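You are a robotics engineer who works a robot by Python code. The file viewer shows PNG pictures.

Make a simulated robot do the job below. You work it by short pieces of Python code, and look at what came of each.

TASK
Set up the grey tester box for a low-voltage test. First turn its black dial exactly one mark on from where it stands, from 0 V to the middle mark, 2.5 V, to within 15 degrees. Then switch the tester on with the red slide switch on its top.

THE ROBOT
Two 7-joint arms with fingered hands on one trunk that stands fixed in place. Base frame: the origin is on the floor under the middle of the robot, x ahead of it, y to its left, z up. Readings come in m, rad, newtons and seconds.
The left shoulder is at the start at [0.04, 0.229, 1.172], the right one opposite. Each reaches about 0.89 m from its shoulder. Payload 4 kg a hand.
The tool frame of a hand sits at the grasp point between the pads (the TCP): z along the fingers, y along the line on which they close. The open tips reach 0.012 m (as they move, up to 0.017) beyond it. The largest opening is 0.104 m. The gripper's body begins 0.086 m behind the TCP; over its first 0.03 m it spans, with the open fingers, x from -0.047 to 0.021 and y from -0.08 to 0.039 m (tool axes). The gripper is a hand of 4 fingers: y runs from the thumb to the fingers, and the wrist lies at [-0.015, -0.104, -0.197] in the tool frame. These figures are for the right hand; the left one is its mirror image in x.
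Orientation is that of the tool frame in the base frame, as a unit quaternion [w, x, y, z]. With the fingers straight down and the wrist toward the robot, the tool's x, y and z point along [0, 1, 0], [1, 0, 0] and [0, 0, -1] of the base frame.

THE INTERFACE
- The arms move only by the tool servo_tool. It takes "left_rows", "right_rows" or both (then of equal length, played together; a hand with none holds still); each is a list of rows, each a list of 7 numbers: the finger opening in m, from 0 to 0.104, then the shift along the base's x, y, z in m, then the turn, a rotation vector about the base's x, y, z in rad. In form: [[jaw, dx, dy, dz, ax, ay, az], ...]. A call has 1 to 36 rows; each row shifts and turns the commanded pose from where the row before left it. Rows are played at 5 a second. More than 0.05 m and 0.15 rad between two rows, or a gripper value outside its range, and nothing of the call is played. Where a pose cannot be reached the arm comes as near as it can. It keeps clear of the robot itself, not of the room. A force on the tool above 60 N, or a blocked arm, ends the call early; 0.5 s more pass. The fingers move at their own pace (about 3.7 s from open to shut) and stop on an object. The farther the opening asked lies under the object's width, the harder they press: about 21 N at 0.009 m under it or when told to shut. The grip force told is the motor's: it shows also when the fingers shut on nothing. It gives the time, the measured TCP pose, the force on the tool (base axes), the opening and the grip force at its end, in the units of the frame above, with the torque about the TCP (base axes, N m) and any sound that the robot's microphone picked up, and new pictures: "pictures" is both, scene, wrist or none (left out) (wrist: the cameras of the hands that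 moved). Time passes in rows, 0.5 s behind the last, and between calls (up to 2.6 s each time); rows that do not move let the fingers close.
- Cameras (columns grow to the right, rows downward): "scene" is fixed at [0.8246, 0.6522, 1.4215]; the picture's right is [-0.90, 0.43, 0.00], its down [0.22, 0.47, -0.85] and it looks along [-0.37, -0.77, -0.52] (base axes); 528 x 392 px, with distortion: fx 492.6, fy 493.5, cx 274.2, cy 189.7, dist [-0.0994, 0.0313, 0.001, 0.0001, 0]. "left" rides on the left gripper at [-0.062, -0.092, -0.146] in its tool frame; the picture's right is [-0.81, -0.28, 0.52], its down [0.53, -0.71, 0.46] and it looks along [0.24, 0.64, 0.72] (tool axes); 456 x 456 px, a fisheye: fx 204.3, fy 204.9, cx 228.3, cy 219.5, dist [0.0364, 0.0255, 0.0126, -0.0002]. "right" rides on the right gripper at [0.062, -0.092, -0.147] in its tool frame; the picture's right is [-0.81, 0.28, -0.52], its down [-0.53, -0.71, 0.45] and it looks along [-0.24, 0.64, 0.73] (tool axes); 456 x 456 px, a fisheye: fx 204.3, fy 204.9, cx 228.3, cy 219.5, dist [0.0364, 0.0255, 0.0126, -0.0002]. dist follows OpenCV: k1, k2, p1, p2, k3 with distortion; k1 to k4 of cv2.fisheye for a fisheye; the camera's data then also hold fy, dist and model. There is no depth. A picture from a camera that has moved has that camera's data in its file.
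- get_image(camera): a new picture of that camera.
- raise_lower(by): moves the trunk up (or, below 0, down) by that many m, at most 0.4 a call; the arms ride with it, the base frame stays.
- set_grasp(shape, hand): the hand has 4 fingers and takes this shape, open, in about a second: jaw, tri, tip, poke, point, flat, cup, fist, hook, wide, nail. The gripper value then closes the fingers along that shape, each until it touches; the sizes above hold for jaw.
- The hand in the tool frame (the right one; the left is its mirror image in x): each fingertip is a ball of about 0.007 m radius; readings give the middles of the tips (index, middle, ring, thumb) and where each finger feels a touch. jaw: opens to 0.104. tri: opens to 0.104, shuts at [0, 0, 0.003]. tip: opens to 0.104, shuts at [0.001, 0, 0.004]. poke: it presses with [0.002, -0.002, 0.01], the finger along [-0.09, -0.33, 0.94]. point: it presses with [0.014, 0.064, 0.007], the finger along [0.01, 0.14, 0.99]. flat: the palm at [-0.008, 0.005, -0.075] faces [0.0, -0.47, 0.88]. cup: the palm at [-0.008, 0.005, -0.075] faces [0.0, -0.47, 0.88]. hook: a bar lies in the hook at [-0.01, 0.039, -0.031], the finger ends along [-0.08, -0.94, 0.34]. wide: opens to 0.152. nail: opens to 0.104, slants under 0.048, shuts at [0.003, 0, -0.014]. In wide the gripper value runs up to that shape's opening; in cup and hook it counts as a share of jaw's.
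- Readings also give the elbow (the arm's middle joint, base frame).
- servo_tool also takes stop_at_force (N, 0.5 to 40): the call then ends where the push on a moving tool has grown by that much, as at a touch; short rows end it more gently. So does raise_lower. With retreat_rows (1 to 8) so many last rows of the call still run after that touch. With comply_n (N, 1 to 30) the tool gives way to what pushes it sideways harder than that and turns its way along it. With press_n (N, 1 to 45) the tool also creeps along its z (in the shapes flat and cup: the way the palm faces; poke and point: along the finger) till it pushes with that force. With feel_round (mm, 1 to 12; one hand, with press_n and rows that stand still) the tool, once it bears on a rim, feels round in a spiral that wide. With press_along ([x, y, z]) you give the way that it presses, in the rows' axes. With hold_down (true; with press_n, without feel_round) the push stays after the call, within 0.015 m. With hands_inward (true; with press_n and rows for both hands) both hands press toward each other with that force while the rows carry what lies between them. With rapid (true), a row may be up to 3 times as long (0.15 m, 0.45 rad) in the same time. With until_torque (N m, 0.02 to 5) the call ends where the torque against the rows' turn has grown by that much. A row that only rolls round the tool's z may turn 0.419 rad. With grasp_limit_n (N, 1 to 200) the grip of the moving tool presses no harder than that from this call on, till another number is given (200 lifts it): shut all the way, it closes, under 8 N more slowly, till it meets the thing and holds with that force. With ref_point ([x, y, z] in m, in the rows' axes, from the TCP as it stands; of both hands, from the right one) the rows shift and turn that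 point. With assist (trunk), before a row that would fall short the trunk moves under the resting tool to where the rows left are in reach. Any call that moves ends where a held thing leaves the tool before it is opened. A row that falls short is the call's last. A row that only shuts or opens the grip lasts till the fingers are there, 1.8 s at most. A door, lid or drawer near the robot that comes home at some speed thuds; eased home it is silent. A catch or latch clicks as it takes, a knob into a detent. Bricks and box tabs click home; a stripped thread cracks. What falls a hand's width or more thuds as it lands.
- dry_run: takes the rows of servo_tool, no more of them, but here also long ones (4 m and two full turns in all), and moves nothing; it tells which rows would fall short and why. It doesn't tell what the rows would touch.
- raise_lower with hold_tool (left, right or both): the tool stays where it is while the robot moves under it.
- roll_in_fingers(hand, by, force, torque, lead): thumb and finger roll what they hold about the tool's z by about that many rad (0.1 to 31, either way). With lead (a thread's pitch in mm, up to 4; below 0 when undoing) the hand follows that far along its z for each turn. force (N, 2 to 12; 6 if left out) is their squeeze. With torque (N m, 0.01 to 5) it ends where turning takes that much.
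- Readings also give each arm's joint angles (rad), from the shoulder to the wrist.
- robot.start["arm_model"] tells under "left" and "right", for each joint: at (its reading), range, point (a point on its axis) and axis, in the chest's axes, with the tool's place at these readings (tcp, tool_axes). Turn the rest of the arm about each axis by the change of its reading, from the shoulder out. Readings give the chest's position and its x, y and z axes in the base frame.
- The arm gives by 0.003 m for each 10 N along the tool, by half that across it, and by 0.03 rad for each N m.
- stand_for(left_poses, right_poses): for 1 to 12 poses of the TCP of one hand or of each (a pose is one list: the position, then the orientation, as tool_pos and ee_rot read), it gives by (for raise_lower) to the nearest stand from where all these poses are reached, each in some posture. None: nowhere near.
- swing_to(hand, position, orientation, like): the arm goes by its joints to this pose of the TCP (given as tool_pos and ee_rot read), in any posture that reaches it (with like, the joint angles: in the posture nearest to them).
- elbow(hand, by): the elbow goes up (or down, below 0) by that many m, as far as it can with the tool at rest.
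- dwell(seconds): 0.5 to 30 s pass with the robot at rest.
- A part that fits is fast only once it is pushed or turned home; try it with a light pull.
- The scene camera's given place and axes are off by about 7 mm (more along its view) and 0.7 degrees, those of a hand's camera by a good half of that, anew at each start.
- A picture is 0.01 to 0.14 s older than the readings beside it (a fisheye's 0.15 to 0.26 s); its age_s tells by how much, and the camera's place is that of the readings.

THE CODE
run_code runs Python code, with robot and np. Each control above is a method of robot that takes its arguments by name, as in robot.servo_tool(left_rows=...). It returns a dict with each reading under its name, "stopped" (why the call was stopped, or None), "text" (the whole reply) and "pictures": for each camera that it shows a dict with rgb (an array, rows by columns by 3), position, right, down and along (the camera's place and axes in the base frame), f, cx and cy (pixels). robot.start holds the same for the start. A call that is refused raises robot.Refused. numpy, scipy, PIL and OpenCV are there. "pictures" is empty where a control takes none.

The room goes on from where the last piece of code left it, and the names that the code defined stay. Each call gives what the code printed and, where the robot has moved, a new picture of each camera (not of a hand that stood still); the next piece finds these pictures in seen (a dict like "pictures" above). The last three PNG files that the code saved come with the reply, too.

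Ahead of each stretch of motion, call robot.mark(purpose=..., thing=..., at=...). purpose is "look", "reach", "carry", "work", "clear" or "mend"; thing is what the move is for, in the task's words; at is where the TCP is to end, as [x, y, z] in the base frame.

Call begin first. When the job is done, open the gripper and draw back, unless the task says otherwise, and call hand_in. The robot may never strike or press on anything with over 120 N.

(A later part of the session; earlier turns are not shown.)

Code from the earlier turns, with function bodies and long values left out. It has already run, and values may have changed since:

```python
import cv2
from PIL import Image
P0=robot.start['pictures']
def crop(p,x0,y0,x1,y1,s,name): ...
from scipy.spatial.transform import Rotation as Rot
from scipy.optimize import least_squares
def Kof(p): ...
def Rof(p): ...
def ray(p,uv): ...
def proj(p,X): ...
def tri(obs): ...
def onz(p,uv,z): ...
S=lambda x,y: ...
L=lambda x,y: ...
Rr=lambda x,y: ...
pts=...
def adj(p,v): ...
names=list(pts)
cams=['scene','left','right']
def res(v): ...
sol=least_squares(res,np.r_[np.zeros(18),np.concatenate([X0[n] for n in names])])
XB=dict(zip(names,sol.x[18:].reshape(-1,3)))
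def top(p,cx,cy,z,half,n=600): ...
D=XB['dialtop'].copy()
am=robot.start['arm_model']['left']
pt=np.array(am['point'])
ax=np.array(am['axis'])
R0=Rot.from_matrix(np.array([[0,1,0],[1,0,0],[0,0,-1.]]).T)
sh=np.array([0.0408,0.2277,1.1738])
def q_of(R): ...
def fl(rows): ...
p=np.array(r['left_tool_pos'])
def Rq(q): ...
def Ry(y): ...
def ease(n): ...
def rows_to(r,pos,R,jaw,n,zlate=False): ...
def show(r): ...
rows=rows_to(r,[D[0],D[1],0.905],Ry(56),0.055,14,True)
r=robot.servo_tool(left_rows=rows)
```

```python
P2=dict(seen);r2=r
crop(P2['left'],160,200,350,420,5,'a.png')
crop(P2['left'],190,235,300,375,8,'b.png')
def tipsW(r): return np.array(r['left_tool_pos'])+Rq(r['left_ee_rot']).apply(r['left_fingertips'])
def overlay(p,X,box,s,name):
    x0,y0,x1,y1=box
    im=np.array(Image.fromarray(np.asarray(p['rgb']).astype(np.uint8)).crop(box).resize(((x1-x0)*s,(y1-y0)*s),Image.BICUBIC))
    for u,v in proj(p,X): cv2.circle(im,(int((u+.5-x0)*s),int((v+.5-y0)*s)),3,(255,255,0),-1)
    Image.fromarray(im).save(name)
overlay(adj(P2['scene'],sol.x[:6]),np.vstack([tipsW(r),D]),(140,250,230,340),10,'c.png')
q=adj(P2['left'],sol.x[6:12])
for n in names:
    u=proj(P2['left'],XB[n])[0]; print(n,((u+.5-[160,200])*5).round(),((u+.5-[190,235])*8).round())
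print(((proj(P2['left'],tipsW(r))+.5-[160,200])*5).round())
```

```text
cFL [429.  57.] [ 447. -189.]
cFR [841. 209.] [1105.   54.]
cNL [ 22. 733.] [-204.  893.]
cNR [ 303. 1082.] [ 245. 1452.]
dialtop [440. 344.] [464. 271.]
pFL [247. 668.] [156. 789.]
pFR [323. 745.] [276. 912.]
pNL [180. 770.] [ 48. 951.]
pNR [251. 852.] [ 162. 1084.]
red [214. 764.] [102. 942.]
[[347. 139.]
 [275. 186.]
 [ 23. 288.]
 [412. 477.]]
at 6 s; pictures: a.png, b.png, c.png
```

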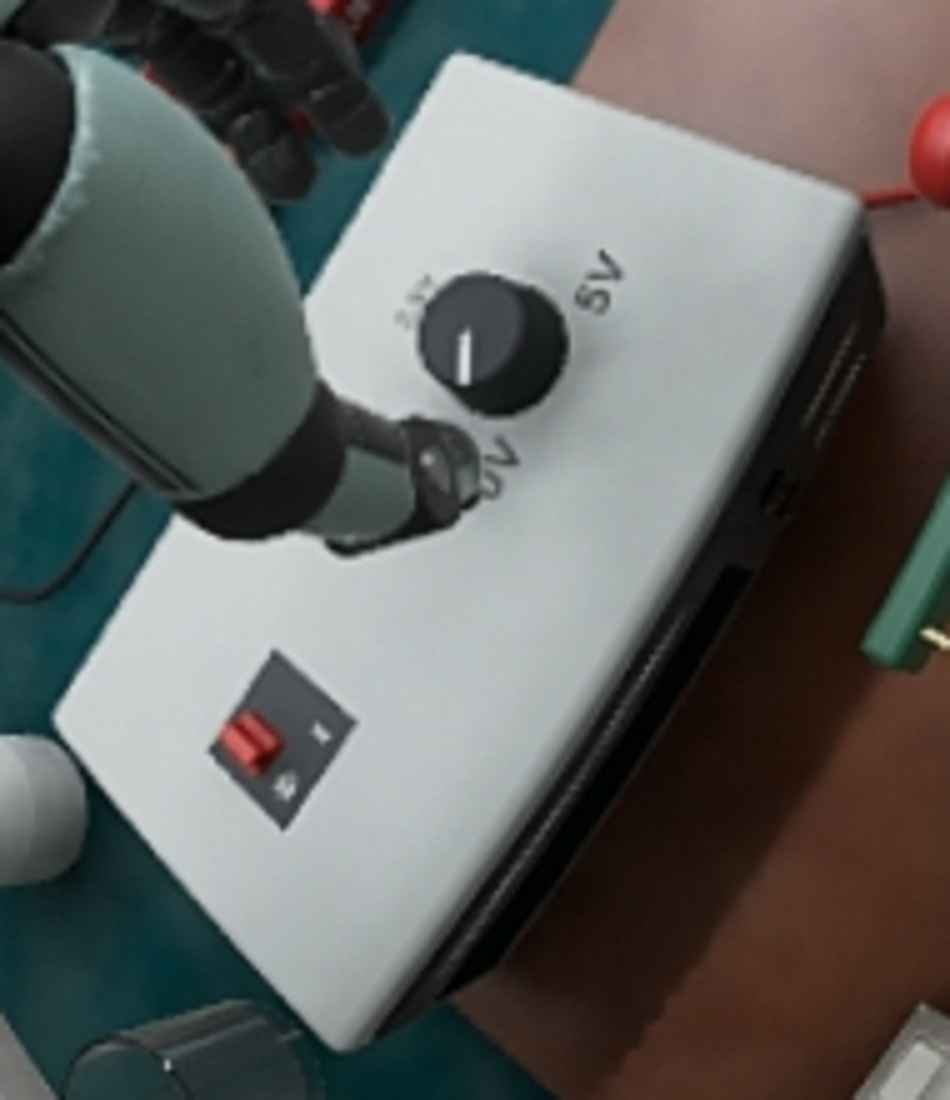

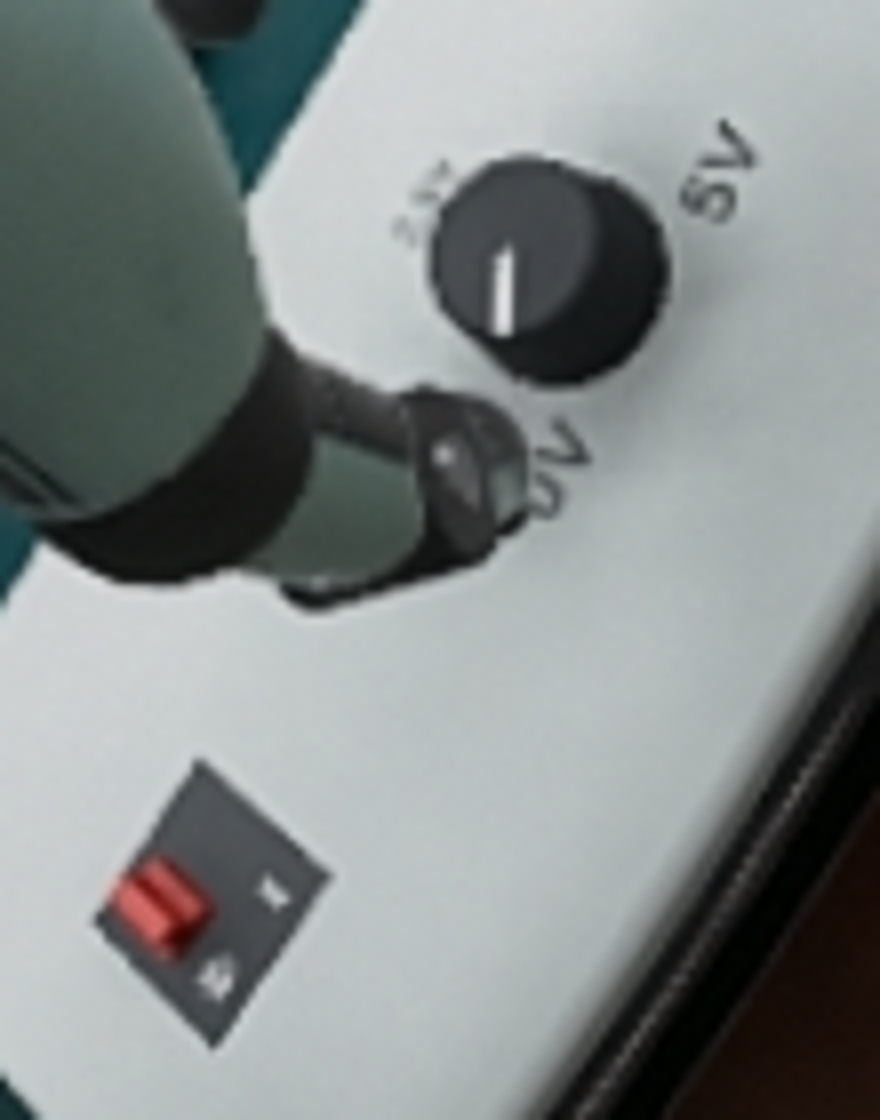

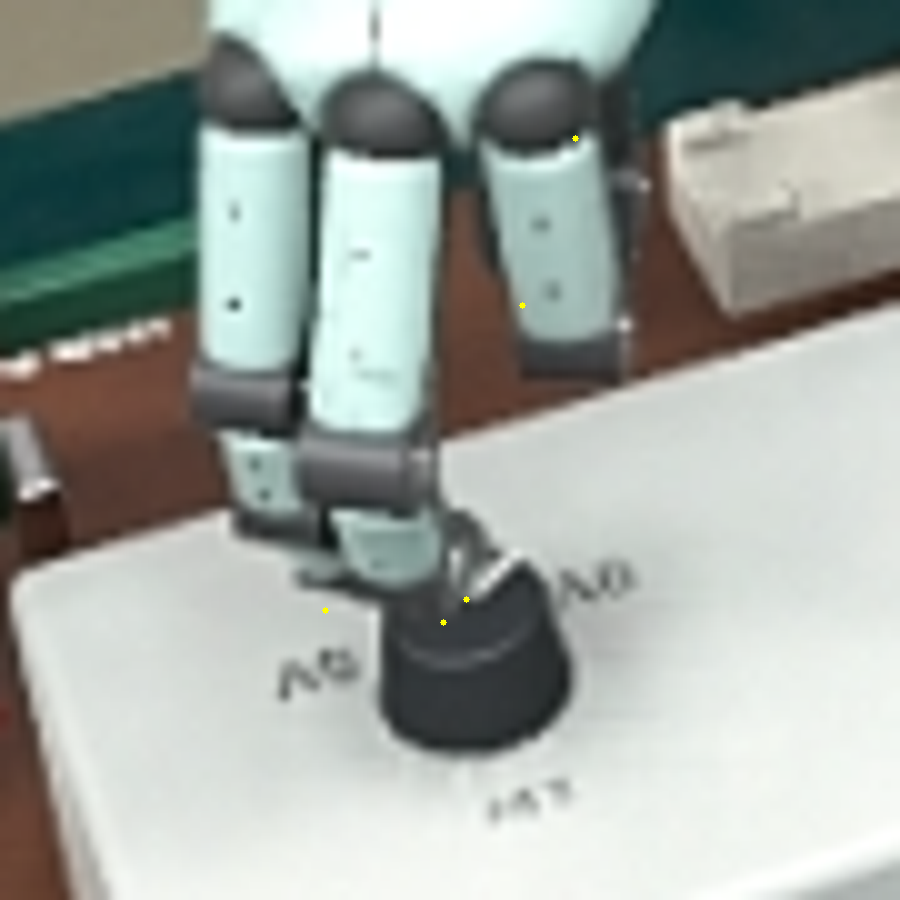

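```python
A5=lambda x,y:(160+x/5-.5,200+y/5-.5)
B8=lambda x,y:(190+x/8-.5,235+y/8-.5)
obs=[]
for n in names:
    for i,c in enumerate(cams): obs.append((c,P0[c],n,pts[n][i],0.7 if n[0]=='c' else 0.4))
for n,uv in {'cFL':A5(456,50),'cFR':A5(862,198),'cNL':A5(50,717),'cNR':A5(338,1056),'dialtop':B8(511,247),'pFL':B8(198,757),'pFR':B8(335,876),'pNL':B8(91,918),'pNR':B8(215,1051),'red':B8(150,908)}.items():
    obs.append(('left',P2['left'],n,uv,1.2 if n[0]=='c' else 0.4))
tw=tipsW(r2);tw0=tipsW(robot.start)
twr=np.array(robot.start['right_tool_pos'])+Rq(robot.start['right_ee_rot']).apply(robot.start['right_fingertips'])
T3=lambda x,y:(x/3-.5,y/3-.5)
fixed=[('left',P2['left'],tw[0],A5(355,123),1.2),('left',P2['left'],tw[1],A5(282,171),1.2),
 ('scene',P0['scene'],twr[3],T3(687,207),1.0),('scene',P0['scene'],tw0[2],T3(1119,838),1.2),('scene',P0['scene'],tw0[1],T3(1086,822),1.5)]
def adjc(p,v):
    q=dict(p);R=Rof(p);q['position']=np.array(p['position'])+R@v[:3]
    q['right'],q['down'],q['along']=(R@Rot.from_rotvec(v[3:]).as_matrix()).T;return q
def res2(v):
    out=[];X=dict(zip(names,v[18:].reshape(-1,3)));W={c:v[6*i:6*i+6] for i,c in enumerate(cams)}
    for c,p,n,uv,s in obs: out+=list((proj(adjc(p,W[c]),X[n])[0]-uv)/s)
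    for c,p,x,uv,s in fixed: out+=list((proj(adjc(p,W[c]),x)[0]-uv)/s)
    for c in cams:
        s=1 if c=='scene' else .6
        out+=list(W[c][:3]/(np.array([.004,.004,.007])*s))+list(W[c][3:]/(np.radians(0.5)*s))
    for g in (['cFL','cFR','cNL','cNR'],['pFL','pFR','pNL','pNR']):
        z=np.array([X[k][2] for k in g]);out+=list((z-z.mean())/0.0003)
    return out
s2=least_squares(res2,np.r_[np.zeros(18),np.concatenate([XB[n] for n in names])],x_scale=0.001)
print(s2.cost,s2.x[:18].reshape(3,6).round(4));print(np.round(s2.fun[2*len(obs):2*len(obs)+10],1))
W={c:s2.x[6*i:6*i+6] for i,c in enumerate(cams)}
X2=dict(zip(names,s2.x[18:].reshape(-1,3)))
for n in names: print(n,X2[n].round(4))
D=X2['dialtop'];zt=X2['pFL'][2]-0.0005
cl=adjc(P2['left'],W['left']);cs=adjc(P0['scene'],W['scene'])
Image.fromarray(np.vstack([np.hstack([top(c,D[0],D[1],z,0.04,400) for c in (cs,cl)]) for z in (zt,D[2])])).save('a.png')
overlay(adjc(P2['scene'],W['scene']),np.vstack([tipsW(r),D]),(140,250,230,340),10,'c.png')
Image.fromarray(np.hstack([top(c,0.62,0.086,zt,0.03,600) for c in (cs,cl)])).save('b.png')
```

```text
17.277664115157016 [[ 0.0006  0.0012 -0.0102 -0.0023 -0.0131  0.0039]
 [-0.0011  0.0022  0.0011 -0.0041 -0.0013  0.002 ]
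 [-0.0023  0.0021  0.002  -0.0038 -0.0047 -0.0054]]
[-0.2  0.2 -0.1  0.2 -0.9  0.7 -0.1  1.1  1.7 -0.9]
cFL [0.7883 0.1484 0.8386]
cFR [0.7887 0.0308 0.8387]
cNL [0.5713 0.1474 0.8387]
cNR [0.5711 0.0301 0.8387]
dialtop [0.7244 0.0883 0.8594]
pFL [0.6352 0.099  0.8407]
pFR [0.6355 0.0704 0.8408]
pNL [0.6035 0.0992 0.8408]
pNR [0.6032 0.0704 0.8408]
red [0.6149 0.0887 0.8465]
at 6 s; pictures: a.png, c.png, b.png
```

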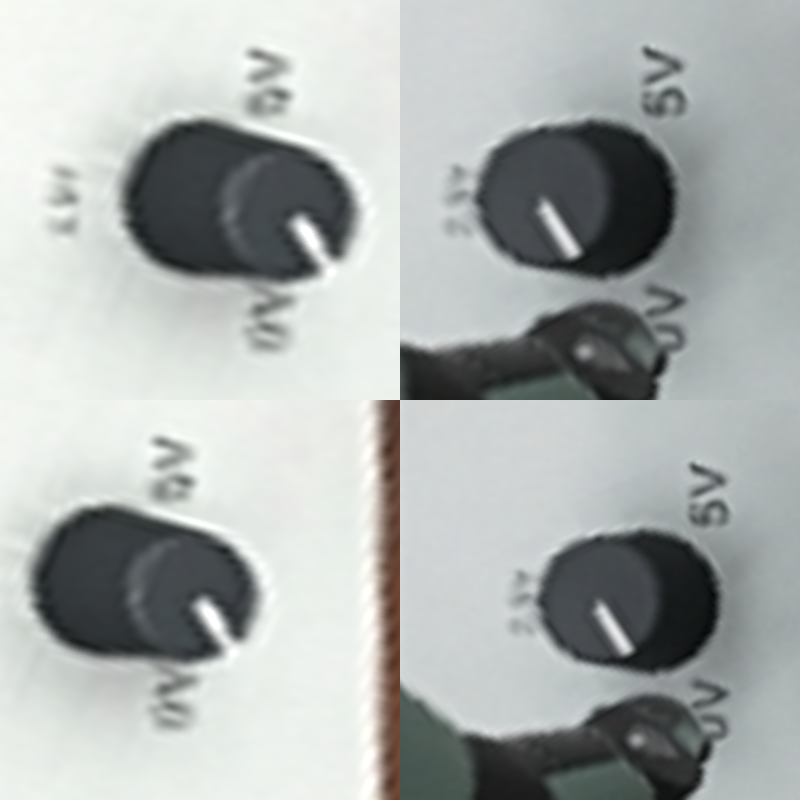

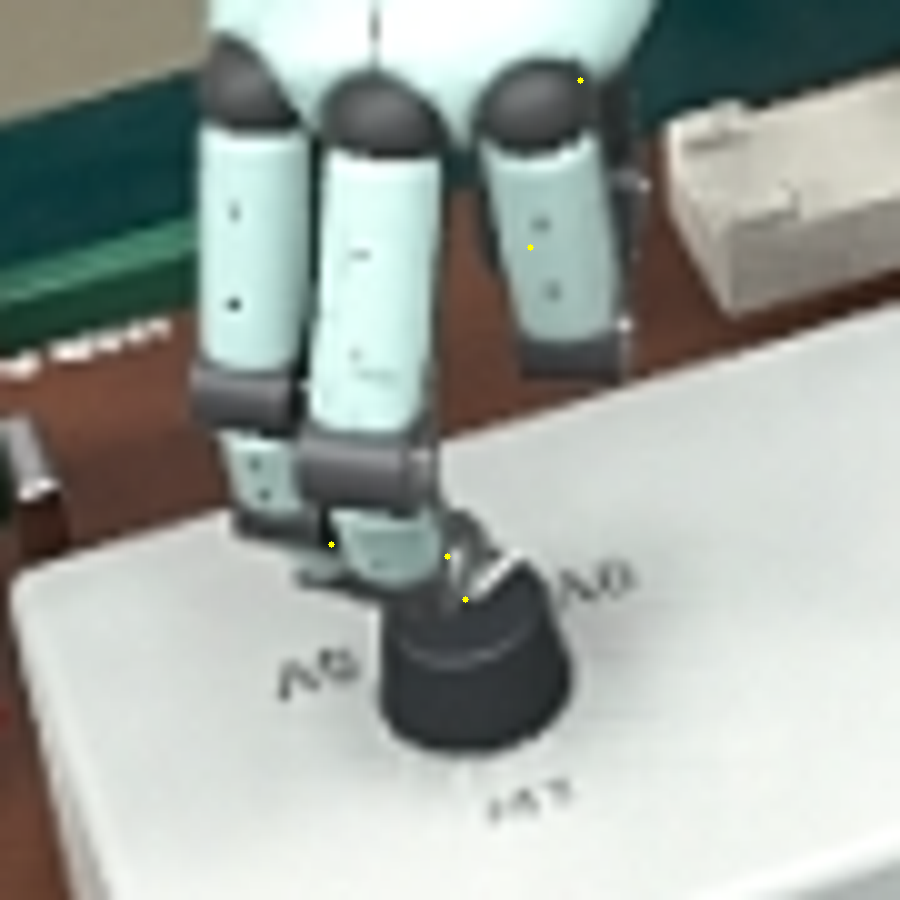

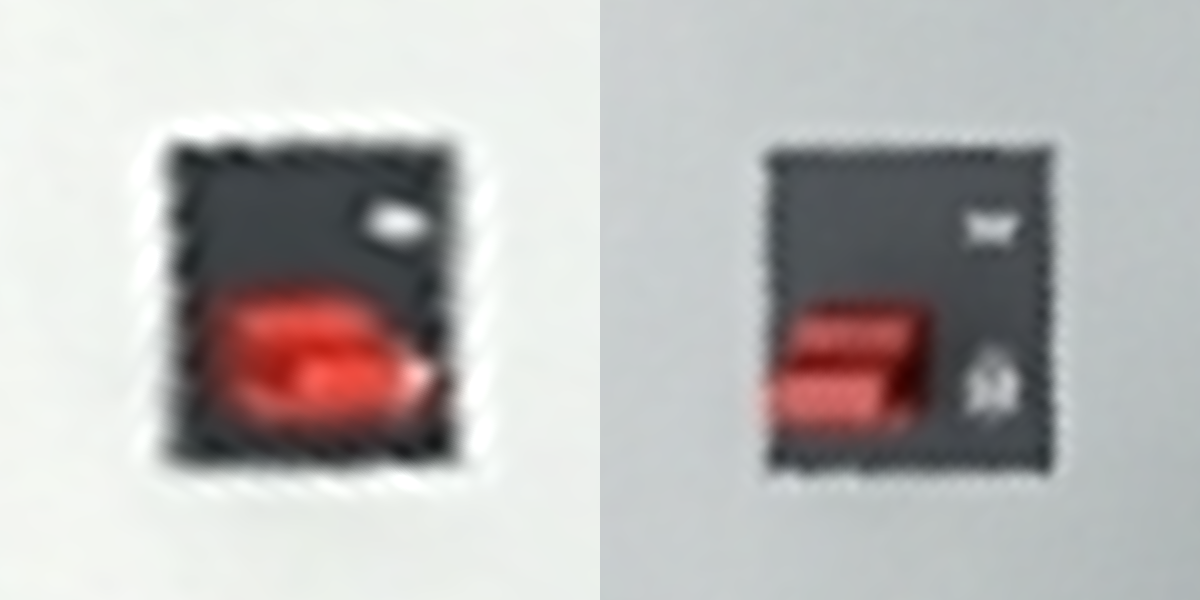

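```python
G=np.array([D[0],D[1],0.8545])
robot.mark(purpose="reach",thing="black dial",at=G.tolist())
r=robot.servo_tool(left_rows=rows_to(r,G,Ry(56),0.044,8),stop_at_force=4);show(r)
P3={c:robot.get_image(camera=c)['pictures'][c] for c in ('scene','left')};r3=r
th=np.linspace(0,2*np.pi,17)[:-1]
ring=lambda R_,z:np.c_[D[0]+R_*np.cos(th),D[1]+R_*np.sin(th),np.full(16,z)]
overlay(adjc(P3['left'],W['left']),np.vstack([tipsW(r),D,ring(.0127,D[2]),ring(.0155,zt)]),(180,215,280,315),9,'a.png')
overlay(adjc(P3['scene'],W['scene']),np.vstack([tipsW(r),D]),(140,260,230,350),10,'b.png')
```

```text
t: 8.8
left_tool_pos: [0.7244, 0.0884, 0.8541]
left_ee_rot: [0.001, 0.294, 0.956, 0.002]
left_contact_force: [-0.4, -0.1, -0.2]
left_wrist_torque: [0.0, -0.01, 0.02]
left_finger_gap: 0.0455
left_grasp_force: 0.1
left_shape: tri
left_fingertips: [[-0.0086, 0.0286, 0.0043], [0.0089, 0.029, 0.0046], [0.024, -0.0064, -0.0565], [0.0004, -0.0295, 0.0031]]
left_joint angles: [1.454, -0.007, -1.398, 0.726, 0.71, -1.66, 1.662]
left_elbow: [0.3861, 0.1957, 1.0576]
left joints allow a turn about the tool's z of: [2.094, 0.0]
chest position: [0.0152, -0.001, 1.0927]
rot [-0.  -0.3 55.8]
tips [[0.7476, 0.1072, 0.8499], [0.7333, 0.1174, 0.8496], [0.7008, 0.0964, 0.9106], [0.7075, 0.0642, 0.8509]]
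at 9 s; pictures: scene, left, a.png, b.png
```

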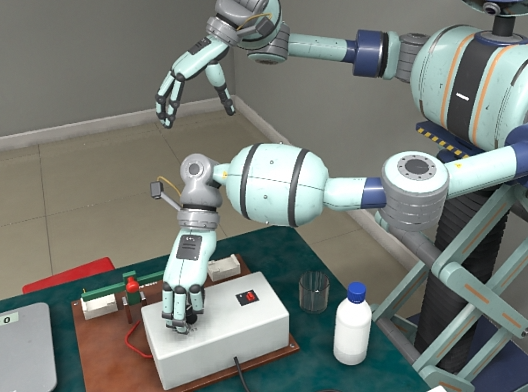

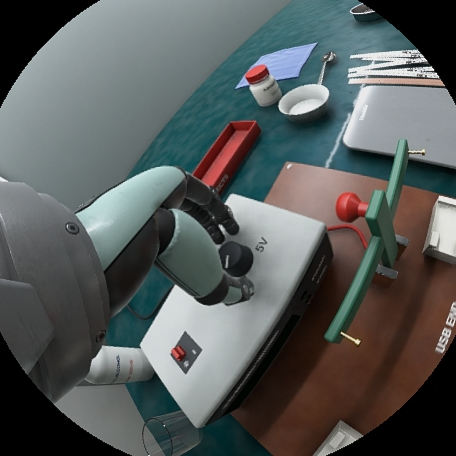

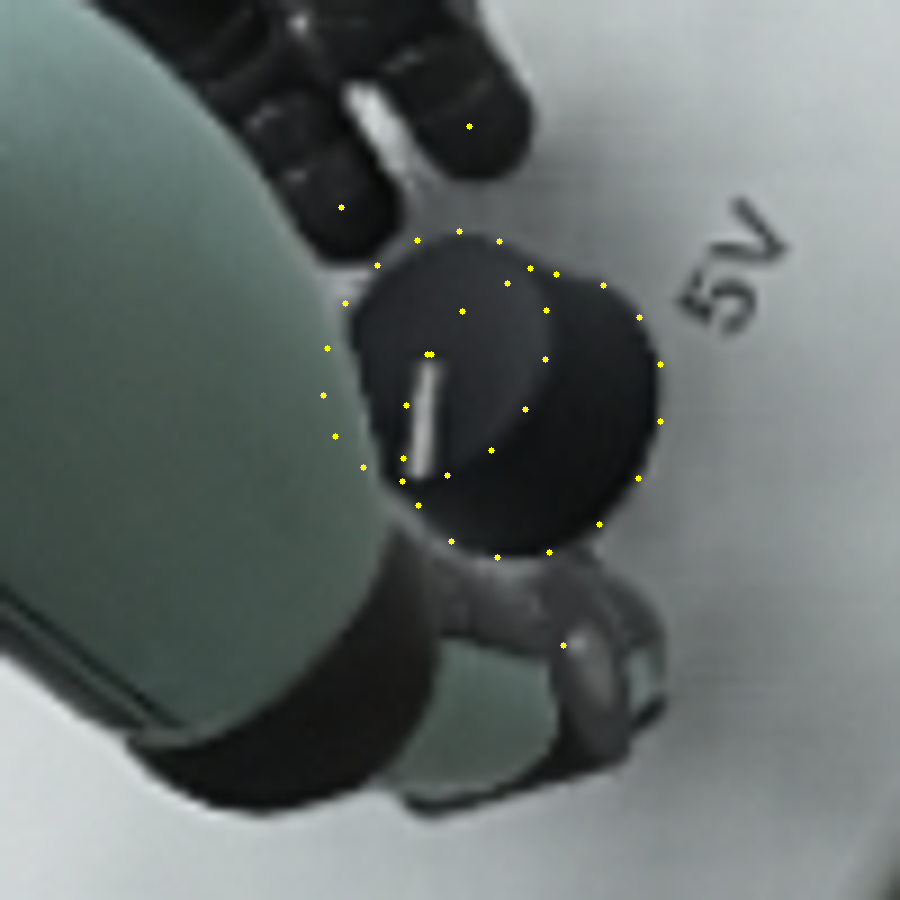

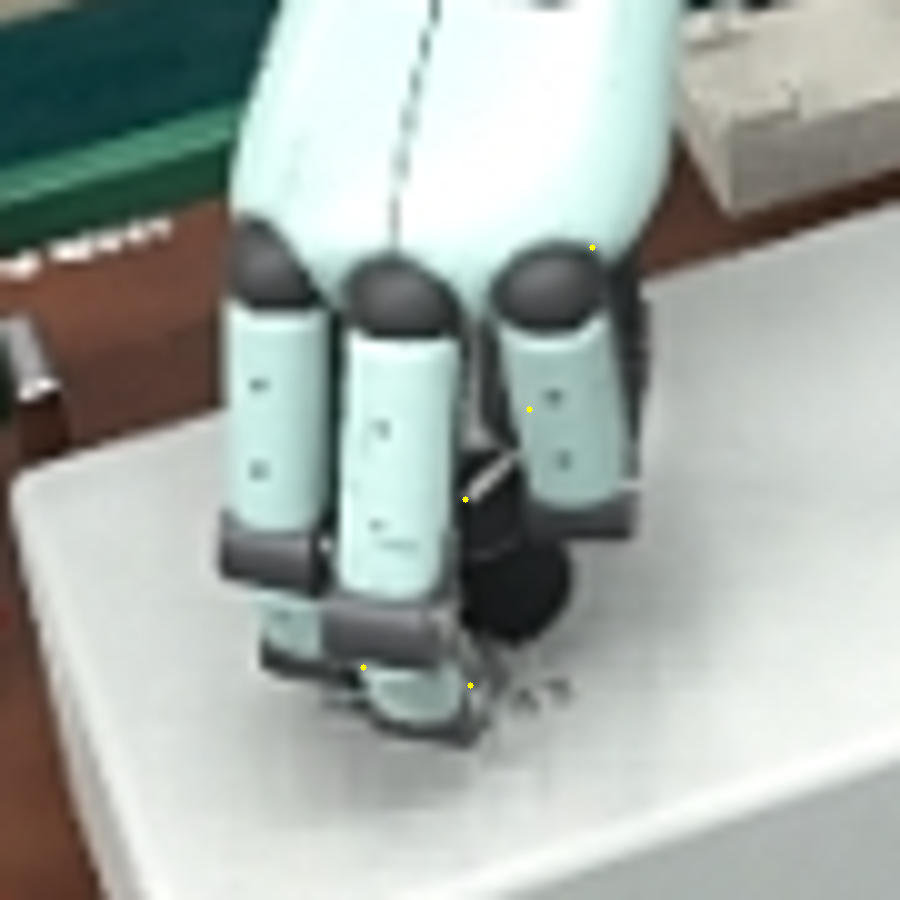

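```python
r=robot.servo_tool(left_rows=[[0.012,0,0,0,0,0,0]]*2,grasp_limit_n=12);show(r)
print(robot.dry_run(left_rows=fl([[0.012,0,0,0,0,0,-np.radians(6)]]*21))['text'])
def dialview(name='a.png'):
    ps={c:adjc(robot.get_image(camera=c)['pictures'][c],W[c]) for c in ('scene','left','right')}
    Image.fromarray(np.hstack([top(ps[c],D[0],D[1],D[2],0.035,450) for c in ps])).save(name)
    return ps
ps=dialview()
```

```text
t: 10.3
left_tool_pos: [0.7244, 0.0885, 0.854]
left_ee_rot: [0.001, 0.294, 0.956, 0.002]
left_contact_force: [-0.5, 0.3, 0.5]
left_mean force: [0.19, 0.13, 0.05]
left_wrist_torque: [0.03, 0.01, 0.01]
left_finger_gap: 0.0242
left_grasp_force: 12.6
left_shape: tri
left_fingertips: [[-0.0086, 0.018, 0.0043], [0.0094, 0.018, 0.0042], [0.0251, -0.0071, -0.0618], [-0.0002, -0.0171, 0.0024]]
left_touch: [[-0.0059, 0.0133, 0.0033], [0.0068, 0.0144, 0.0065], -, [0.0003, -0.0124, 0.0032]]
left_joint angles: [1.454, -0.007, -1.398, 0.726, 0.71, -1.66, 1.662]
left_elbow: [0.3861, 0.1957, 1.0576]
left joints allow a turn about the tool's z of: [2.094, 0.0]
chest position: [0.0153, -0.001, 1.0927]
rot [-0.  -0.3 55.8]
tips [[0.7416, 0.0986, 0.8498], [0.7268, 0.1087, 0.8499], [0.6995, 0.0965, 0.9157], [0.715, 0.0743, 0.8515]]
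every row is in reach
left fingertips at the last pose, as now bent (base frame): [[0.722, 0.068, 0.85], [0.739, 0.074, 0.85], [0.746, 0.104, 0.916], [0.718, 0.105, 0.852]]
at 10 s; pictures: scene, left, a.png
```

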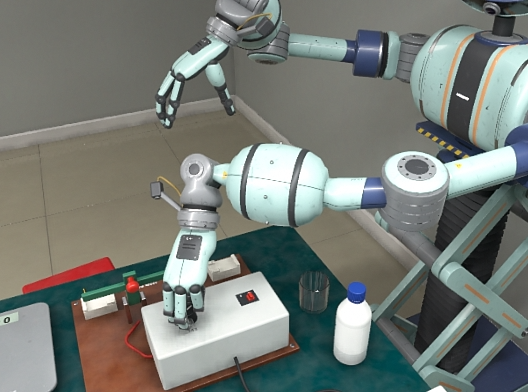

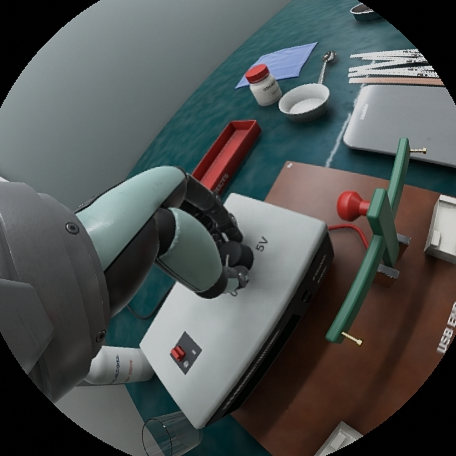

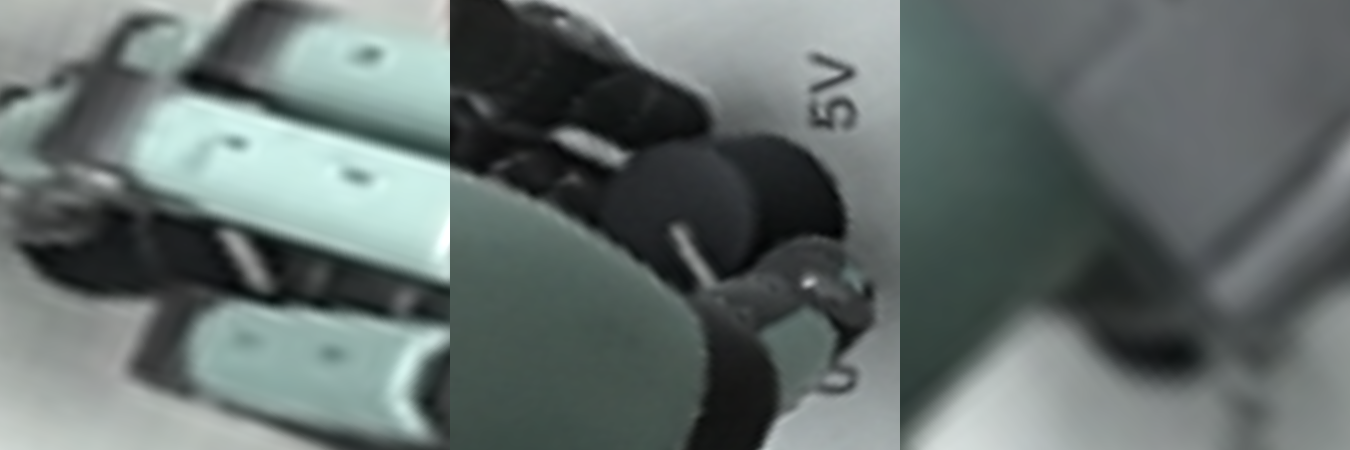

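```python
robot.mark(purpose="work",thing="black dial",at=G.tolist())
r=robot.servo_tool(left_rows=fl([[0.012,0,0,0,0,0,-np.radians(120)*a] for a in np.diff(ease(28))]),until_torque=0.6);show(r)
ps=dialview()
```

```text
t: 16.4
left_tool_pos: [0.7243, 0.0898, 0.8534]
left_ee_rot: [0.003, 0.975, 0.221, -0.006]
left_contact_force: [-1.1, 1.9, -0.7]
left_wrist_torque: [0.05, 0.05, -0.01]
left_finger_gap: 0.0238
left_grasp_force: 12.6
left_shape: tri
left_fingertips: [[-0.0086, 0.0162, 0.0039], [0.0099, 0.0173, 0.0031], [0.0255, -0.0057, -0.0646], [-0.0009, -0.0196, 0.0019]]
left_touch: [[-0.0061, 0.0123, 0.0045], [0.0066, 0.0125, 0.0057], -, [-0.0003, -0.0136, 0.0029]]
left_joint angles: [1.379, 0.234, -1.112, 0.681, 1.59, -1.201, -0.808]
left_elbow: [0.3792, 0.2833, 1.0386]
left joints allow a turn about the tool's z of: [0.0, -2.094]
chest position: [0.0151, -0.0007, 1.0925]
rot [ -0.7  -0.2 -64.5]
tips [[0.7235, 0.0714, 0.8497], [0.7407, 0.0784, 0.8502], [0.7455, 0.1065, 0.9176], [0.715, 0.1071, 0.8514]]
at 16 s; pictures: scene, left, a.png
```

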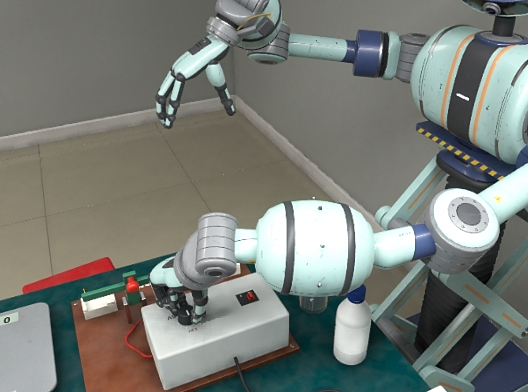

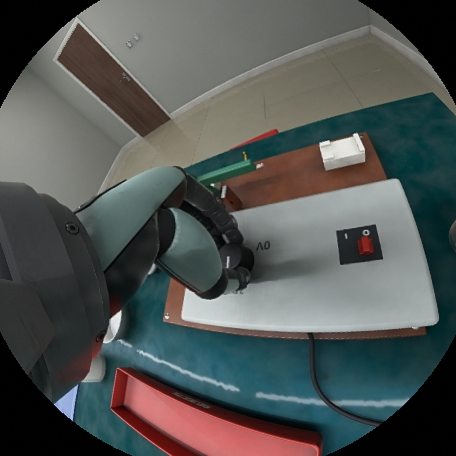

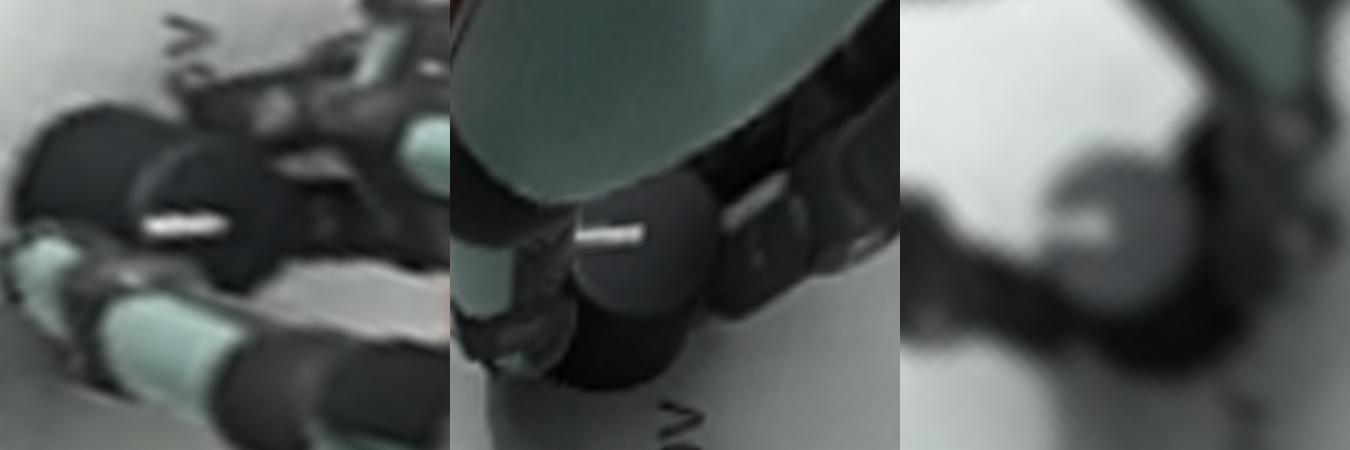

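```python
r4=r;P4=ps
crop(ps['left'],330,215,395,275,14,'a.png')
crop(P3['left'],160,325,215,380,14,'b.png')
crop(P0['scene'],230,283,265,312,26,'c.png')
Rs=Rot.from_euler('y',-10,degrees=True)*R0
p=np.array(r['left_tool_pos'])
rv=(Rs*Rq(r['left_ee_rot']).inv()).as_rotvec()
print(robot.dry_run(left_rows=fl([[0.044,0,0,0.04,0,0,0],[0.044,0.595-p[0],0.09-p[1],-0.01,*rv],[0.044,0,0,-0.032,0,0,0],[0.044,0.03,0,0,0,0,0]]))['text'])
```

```text
every row is in reach
left fingertips at the last pose, as now bent (base frame): [[0.641, 0.079, 0.852], [0.642, 0.098, 0.852], [0.608, 0.113, 0.915], [0.607, 0.087, 0.847]]
at 16 s; pictures: scene, a.png, b.png, c.png
```

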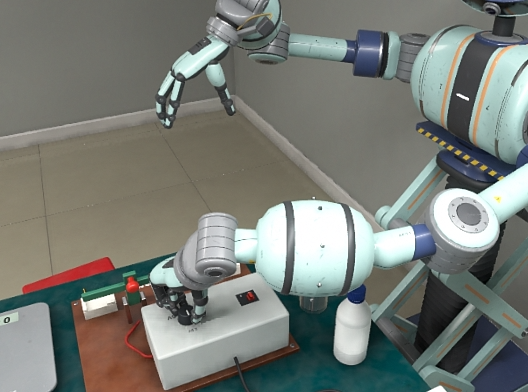

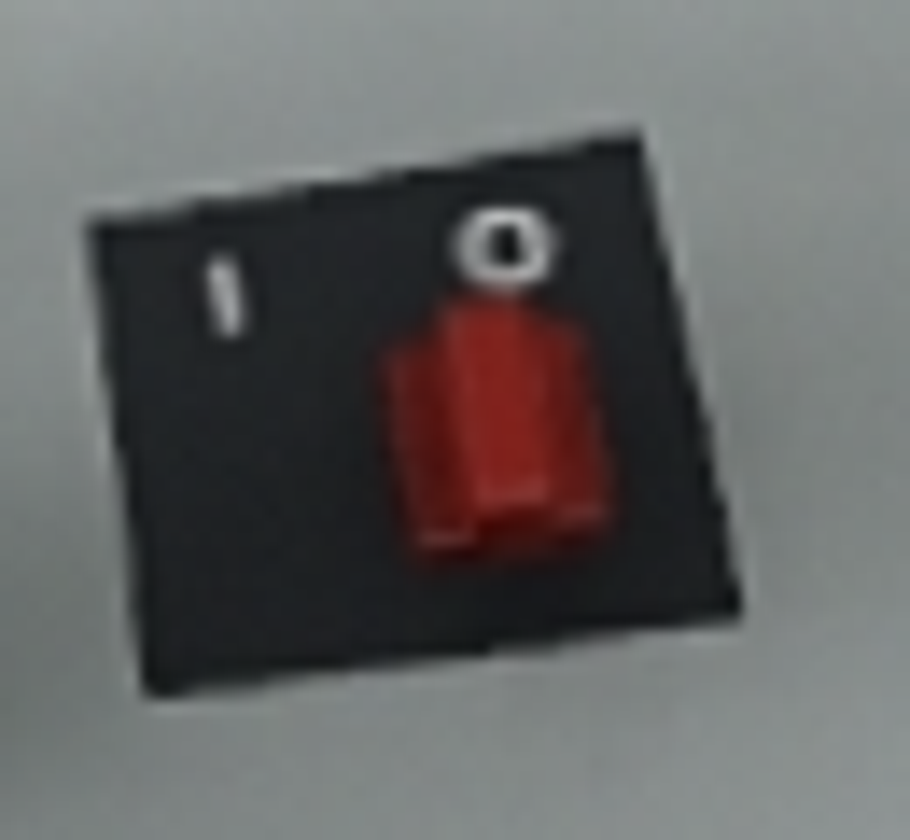

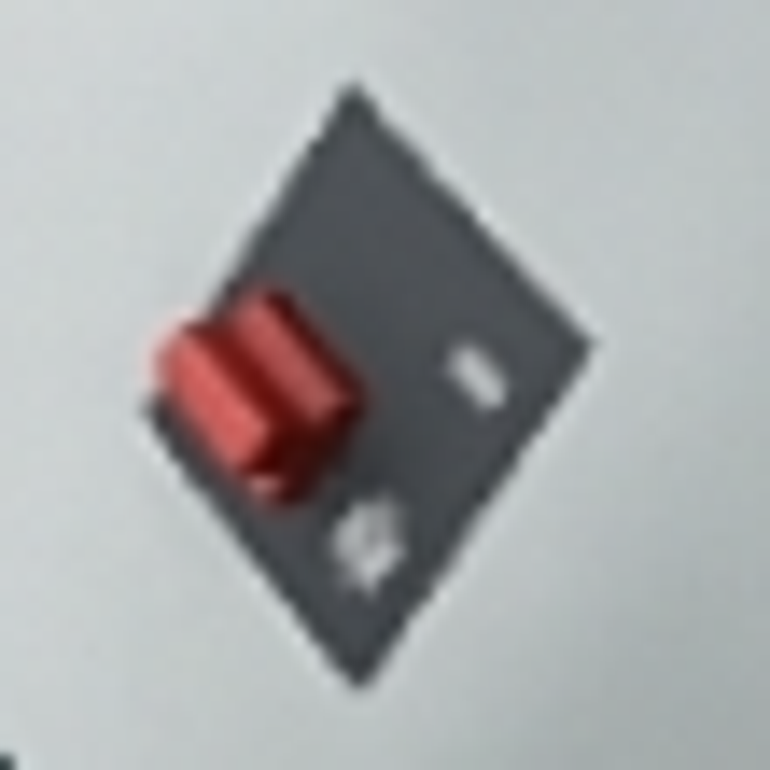

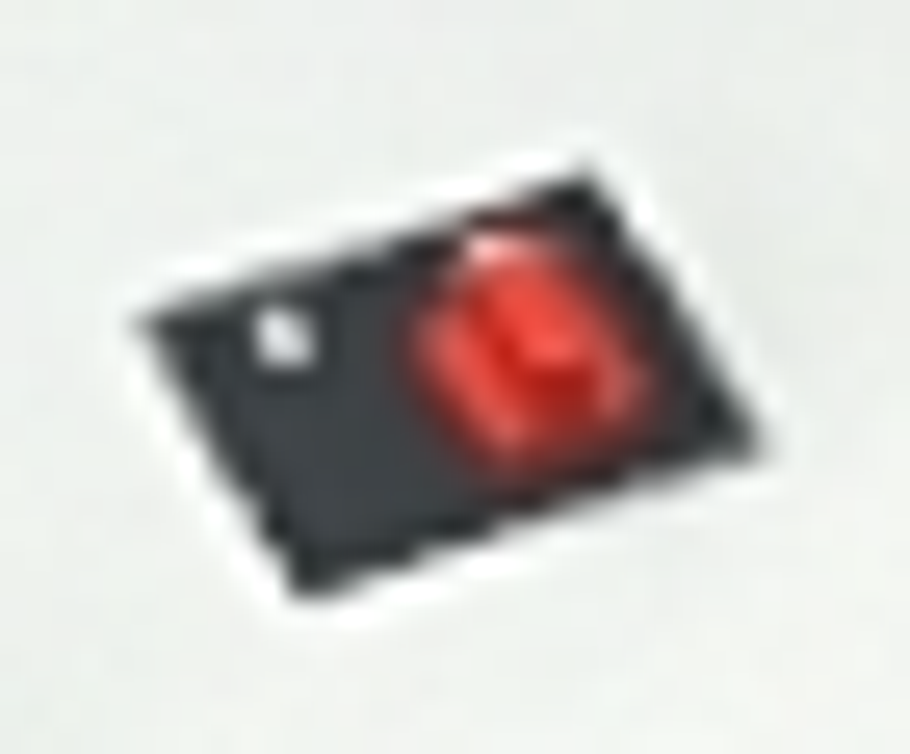

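```python
a14=lambda x,y:(330+x/14-.5,215+y/14-.5); b14=lambda x,y:(160+x/14-.5,325+y/14-.5)
def shift_fit(c,d):
    f=lambda t:np.r_[np.concatenate([proj(c,X2[k]-t)[0]-uv for k,uv in d.items()])/0.3,t/0.003]
    t=least_squares(f,np.zeros(3),x_scale=.001).x;q=dict(c);q['position']=c['position']+t;return q,t
c4,t4=shift_fit(ps['left'],{'pFR':a14(82,218),'pNR':a14(642,128),'pFL':a14(143,698),'pNL':a14(746,618)})
c3,t3=shift_fit(adjc(P3['left'],W['left']),{'pFR':b14(600,343),'pNR':b14(360,696),'pFL':b14(351,76),'pNL':b14(137,410)})
print(t4,t3)
print('ridge',tri([(c4,a14(495,400)),(c3,b14(218,398))]))
print('base FL',tri([(c4,a14(415,545)),(c3,b14(262,287))]),'base FR',tri([(c4,a14(385,355)),(c3,b14(350,400))]))
robot.mark(purpose="clear",thing="black dial",at=[float(p[0]),float(p[1]),0.89])
r=robot.servo_tool(left_rows=[[0.046,0,0,0,0,0,0]])
H=np.array([0.592,0.090,0.888])
robot.mark(purpose="reach",thing="red slide switch",at=H.tolist())
print(r['left_finger_gap'],r.get('left_touch'))
p=np.array(r['left_tool_pos']);rv=(Rs*Rq(r['left_ee_rot']).inv()).as_rotvec()
sz=np.r_[np.diff(ease(4)),np.zeros(11)];sh_=np.r_[np.zeros(3),np.diff(ease(12))]
if r['left_finger_gap']>0.04:
    r=robot.servo_tool(left_rows=fl([[0.046,(H-p)[0]*a,(H-p)[1]*a,(H-p)[2]*b,*(rv*a)] for a,b in zip(sh_,sz)]))
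    print(r['stopped'])
    r=robot.set_grasp(shape="poke",hand="left");show(r)
ps=dialview()
```

```text
[ 0.00165394 -0.00548797 -0.00264925] [-0.00186961  0.00095953 -0.0007587 ]
ridge (array([0.61518536, 0.08798243, 0.84863673]), [0.0001, 0.0001])
base FL (array([0.62025646, 0.09349227, 0.84365851]), [0.0001, 0.0001]) base FR (array([0.61997488, 0.08250121, 0.84339554]), [0.0001, 0.0001])
0.0463 None
None
t: 23.1
left_tool_pos: [0.593, 0.0883, 0.8895]
left_ee_rot: [0.06, 0.704, 0.705, 0.063]
left_contact_force: [0.2, 0.7, 0.2]
left_wrist_torque: [-0.01, 0.02, 0.03]
left_finger_gap: 0.0
left_grasp_force: 0.1
left_shape: poke
left_fingertips: [[-0.0016, -0.0006, 0.0031], [0.0084, -0.0044, -0.0419], [0.0249, -0.0067, -0.0532], [-0.0139, 0.0003, -0.0365]]
left_joint angles: [1.314, 0.592, -1.323, 1.951, 0.606, -1.508, 1.272]
left_elbow: [0.3351, 0.3968, 1.0246]
chest position: [0.0162, 0.0003, 1.0927]
rot [  0.2 -10.    0.1]
tips [[0.5929, 0.0867, 0.8863], [0.5814, 0.0965, 0.93], [0.5771, 0.113, 0.9408], [0.587, 0.0742, 0.9254]]
at 23 s; pictures: scene, left, a.png
```

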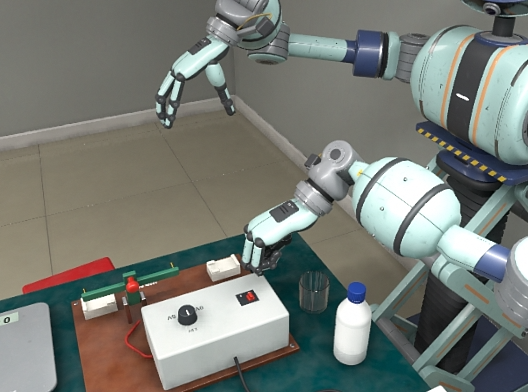

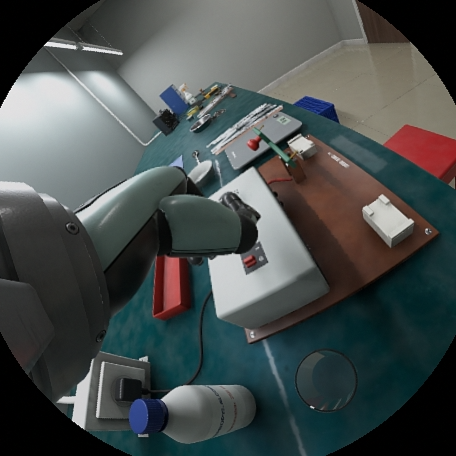

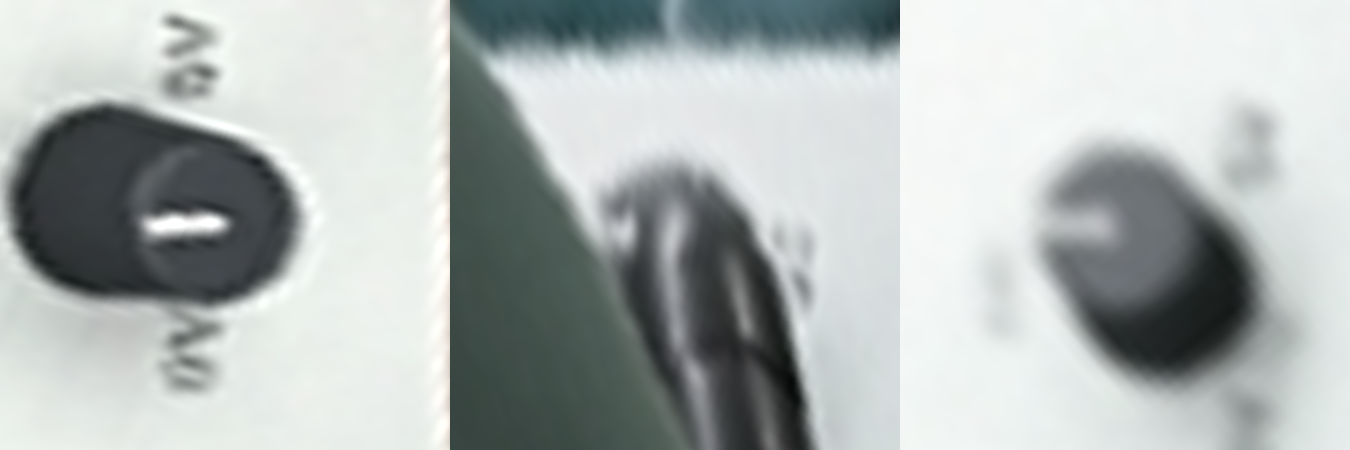

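```python
r5=r;P5=ps
PL=np.array([X2[k] for k in ('pFL','pFR','pNL','pNR','cFR','cNL','cNR')])
overlay(ps['left'],PL,(225,230,285,290),15,'a.png')
overlay(ps['scene'],np.vstack([tipsW(r),PL]),(220,230,300,315),11,'b.png')
u=proj(ps['right'],[0.60,0.088,0.87])[0].astype(int);print(u)
overlay(ps['right'],np.vstack([tipsW(r),PL]),(max(u[0]-40,0),u[1]-40,u[0]+40,u[1]+40),11,'c.png')
```

```text
[ 54 229]
at 23 s; pictures: a.png, b.png, c.png
```

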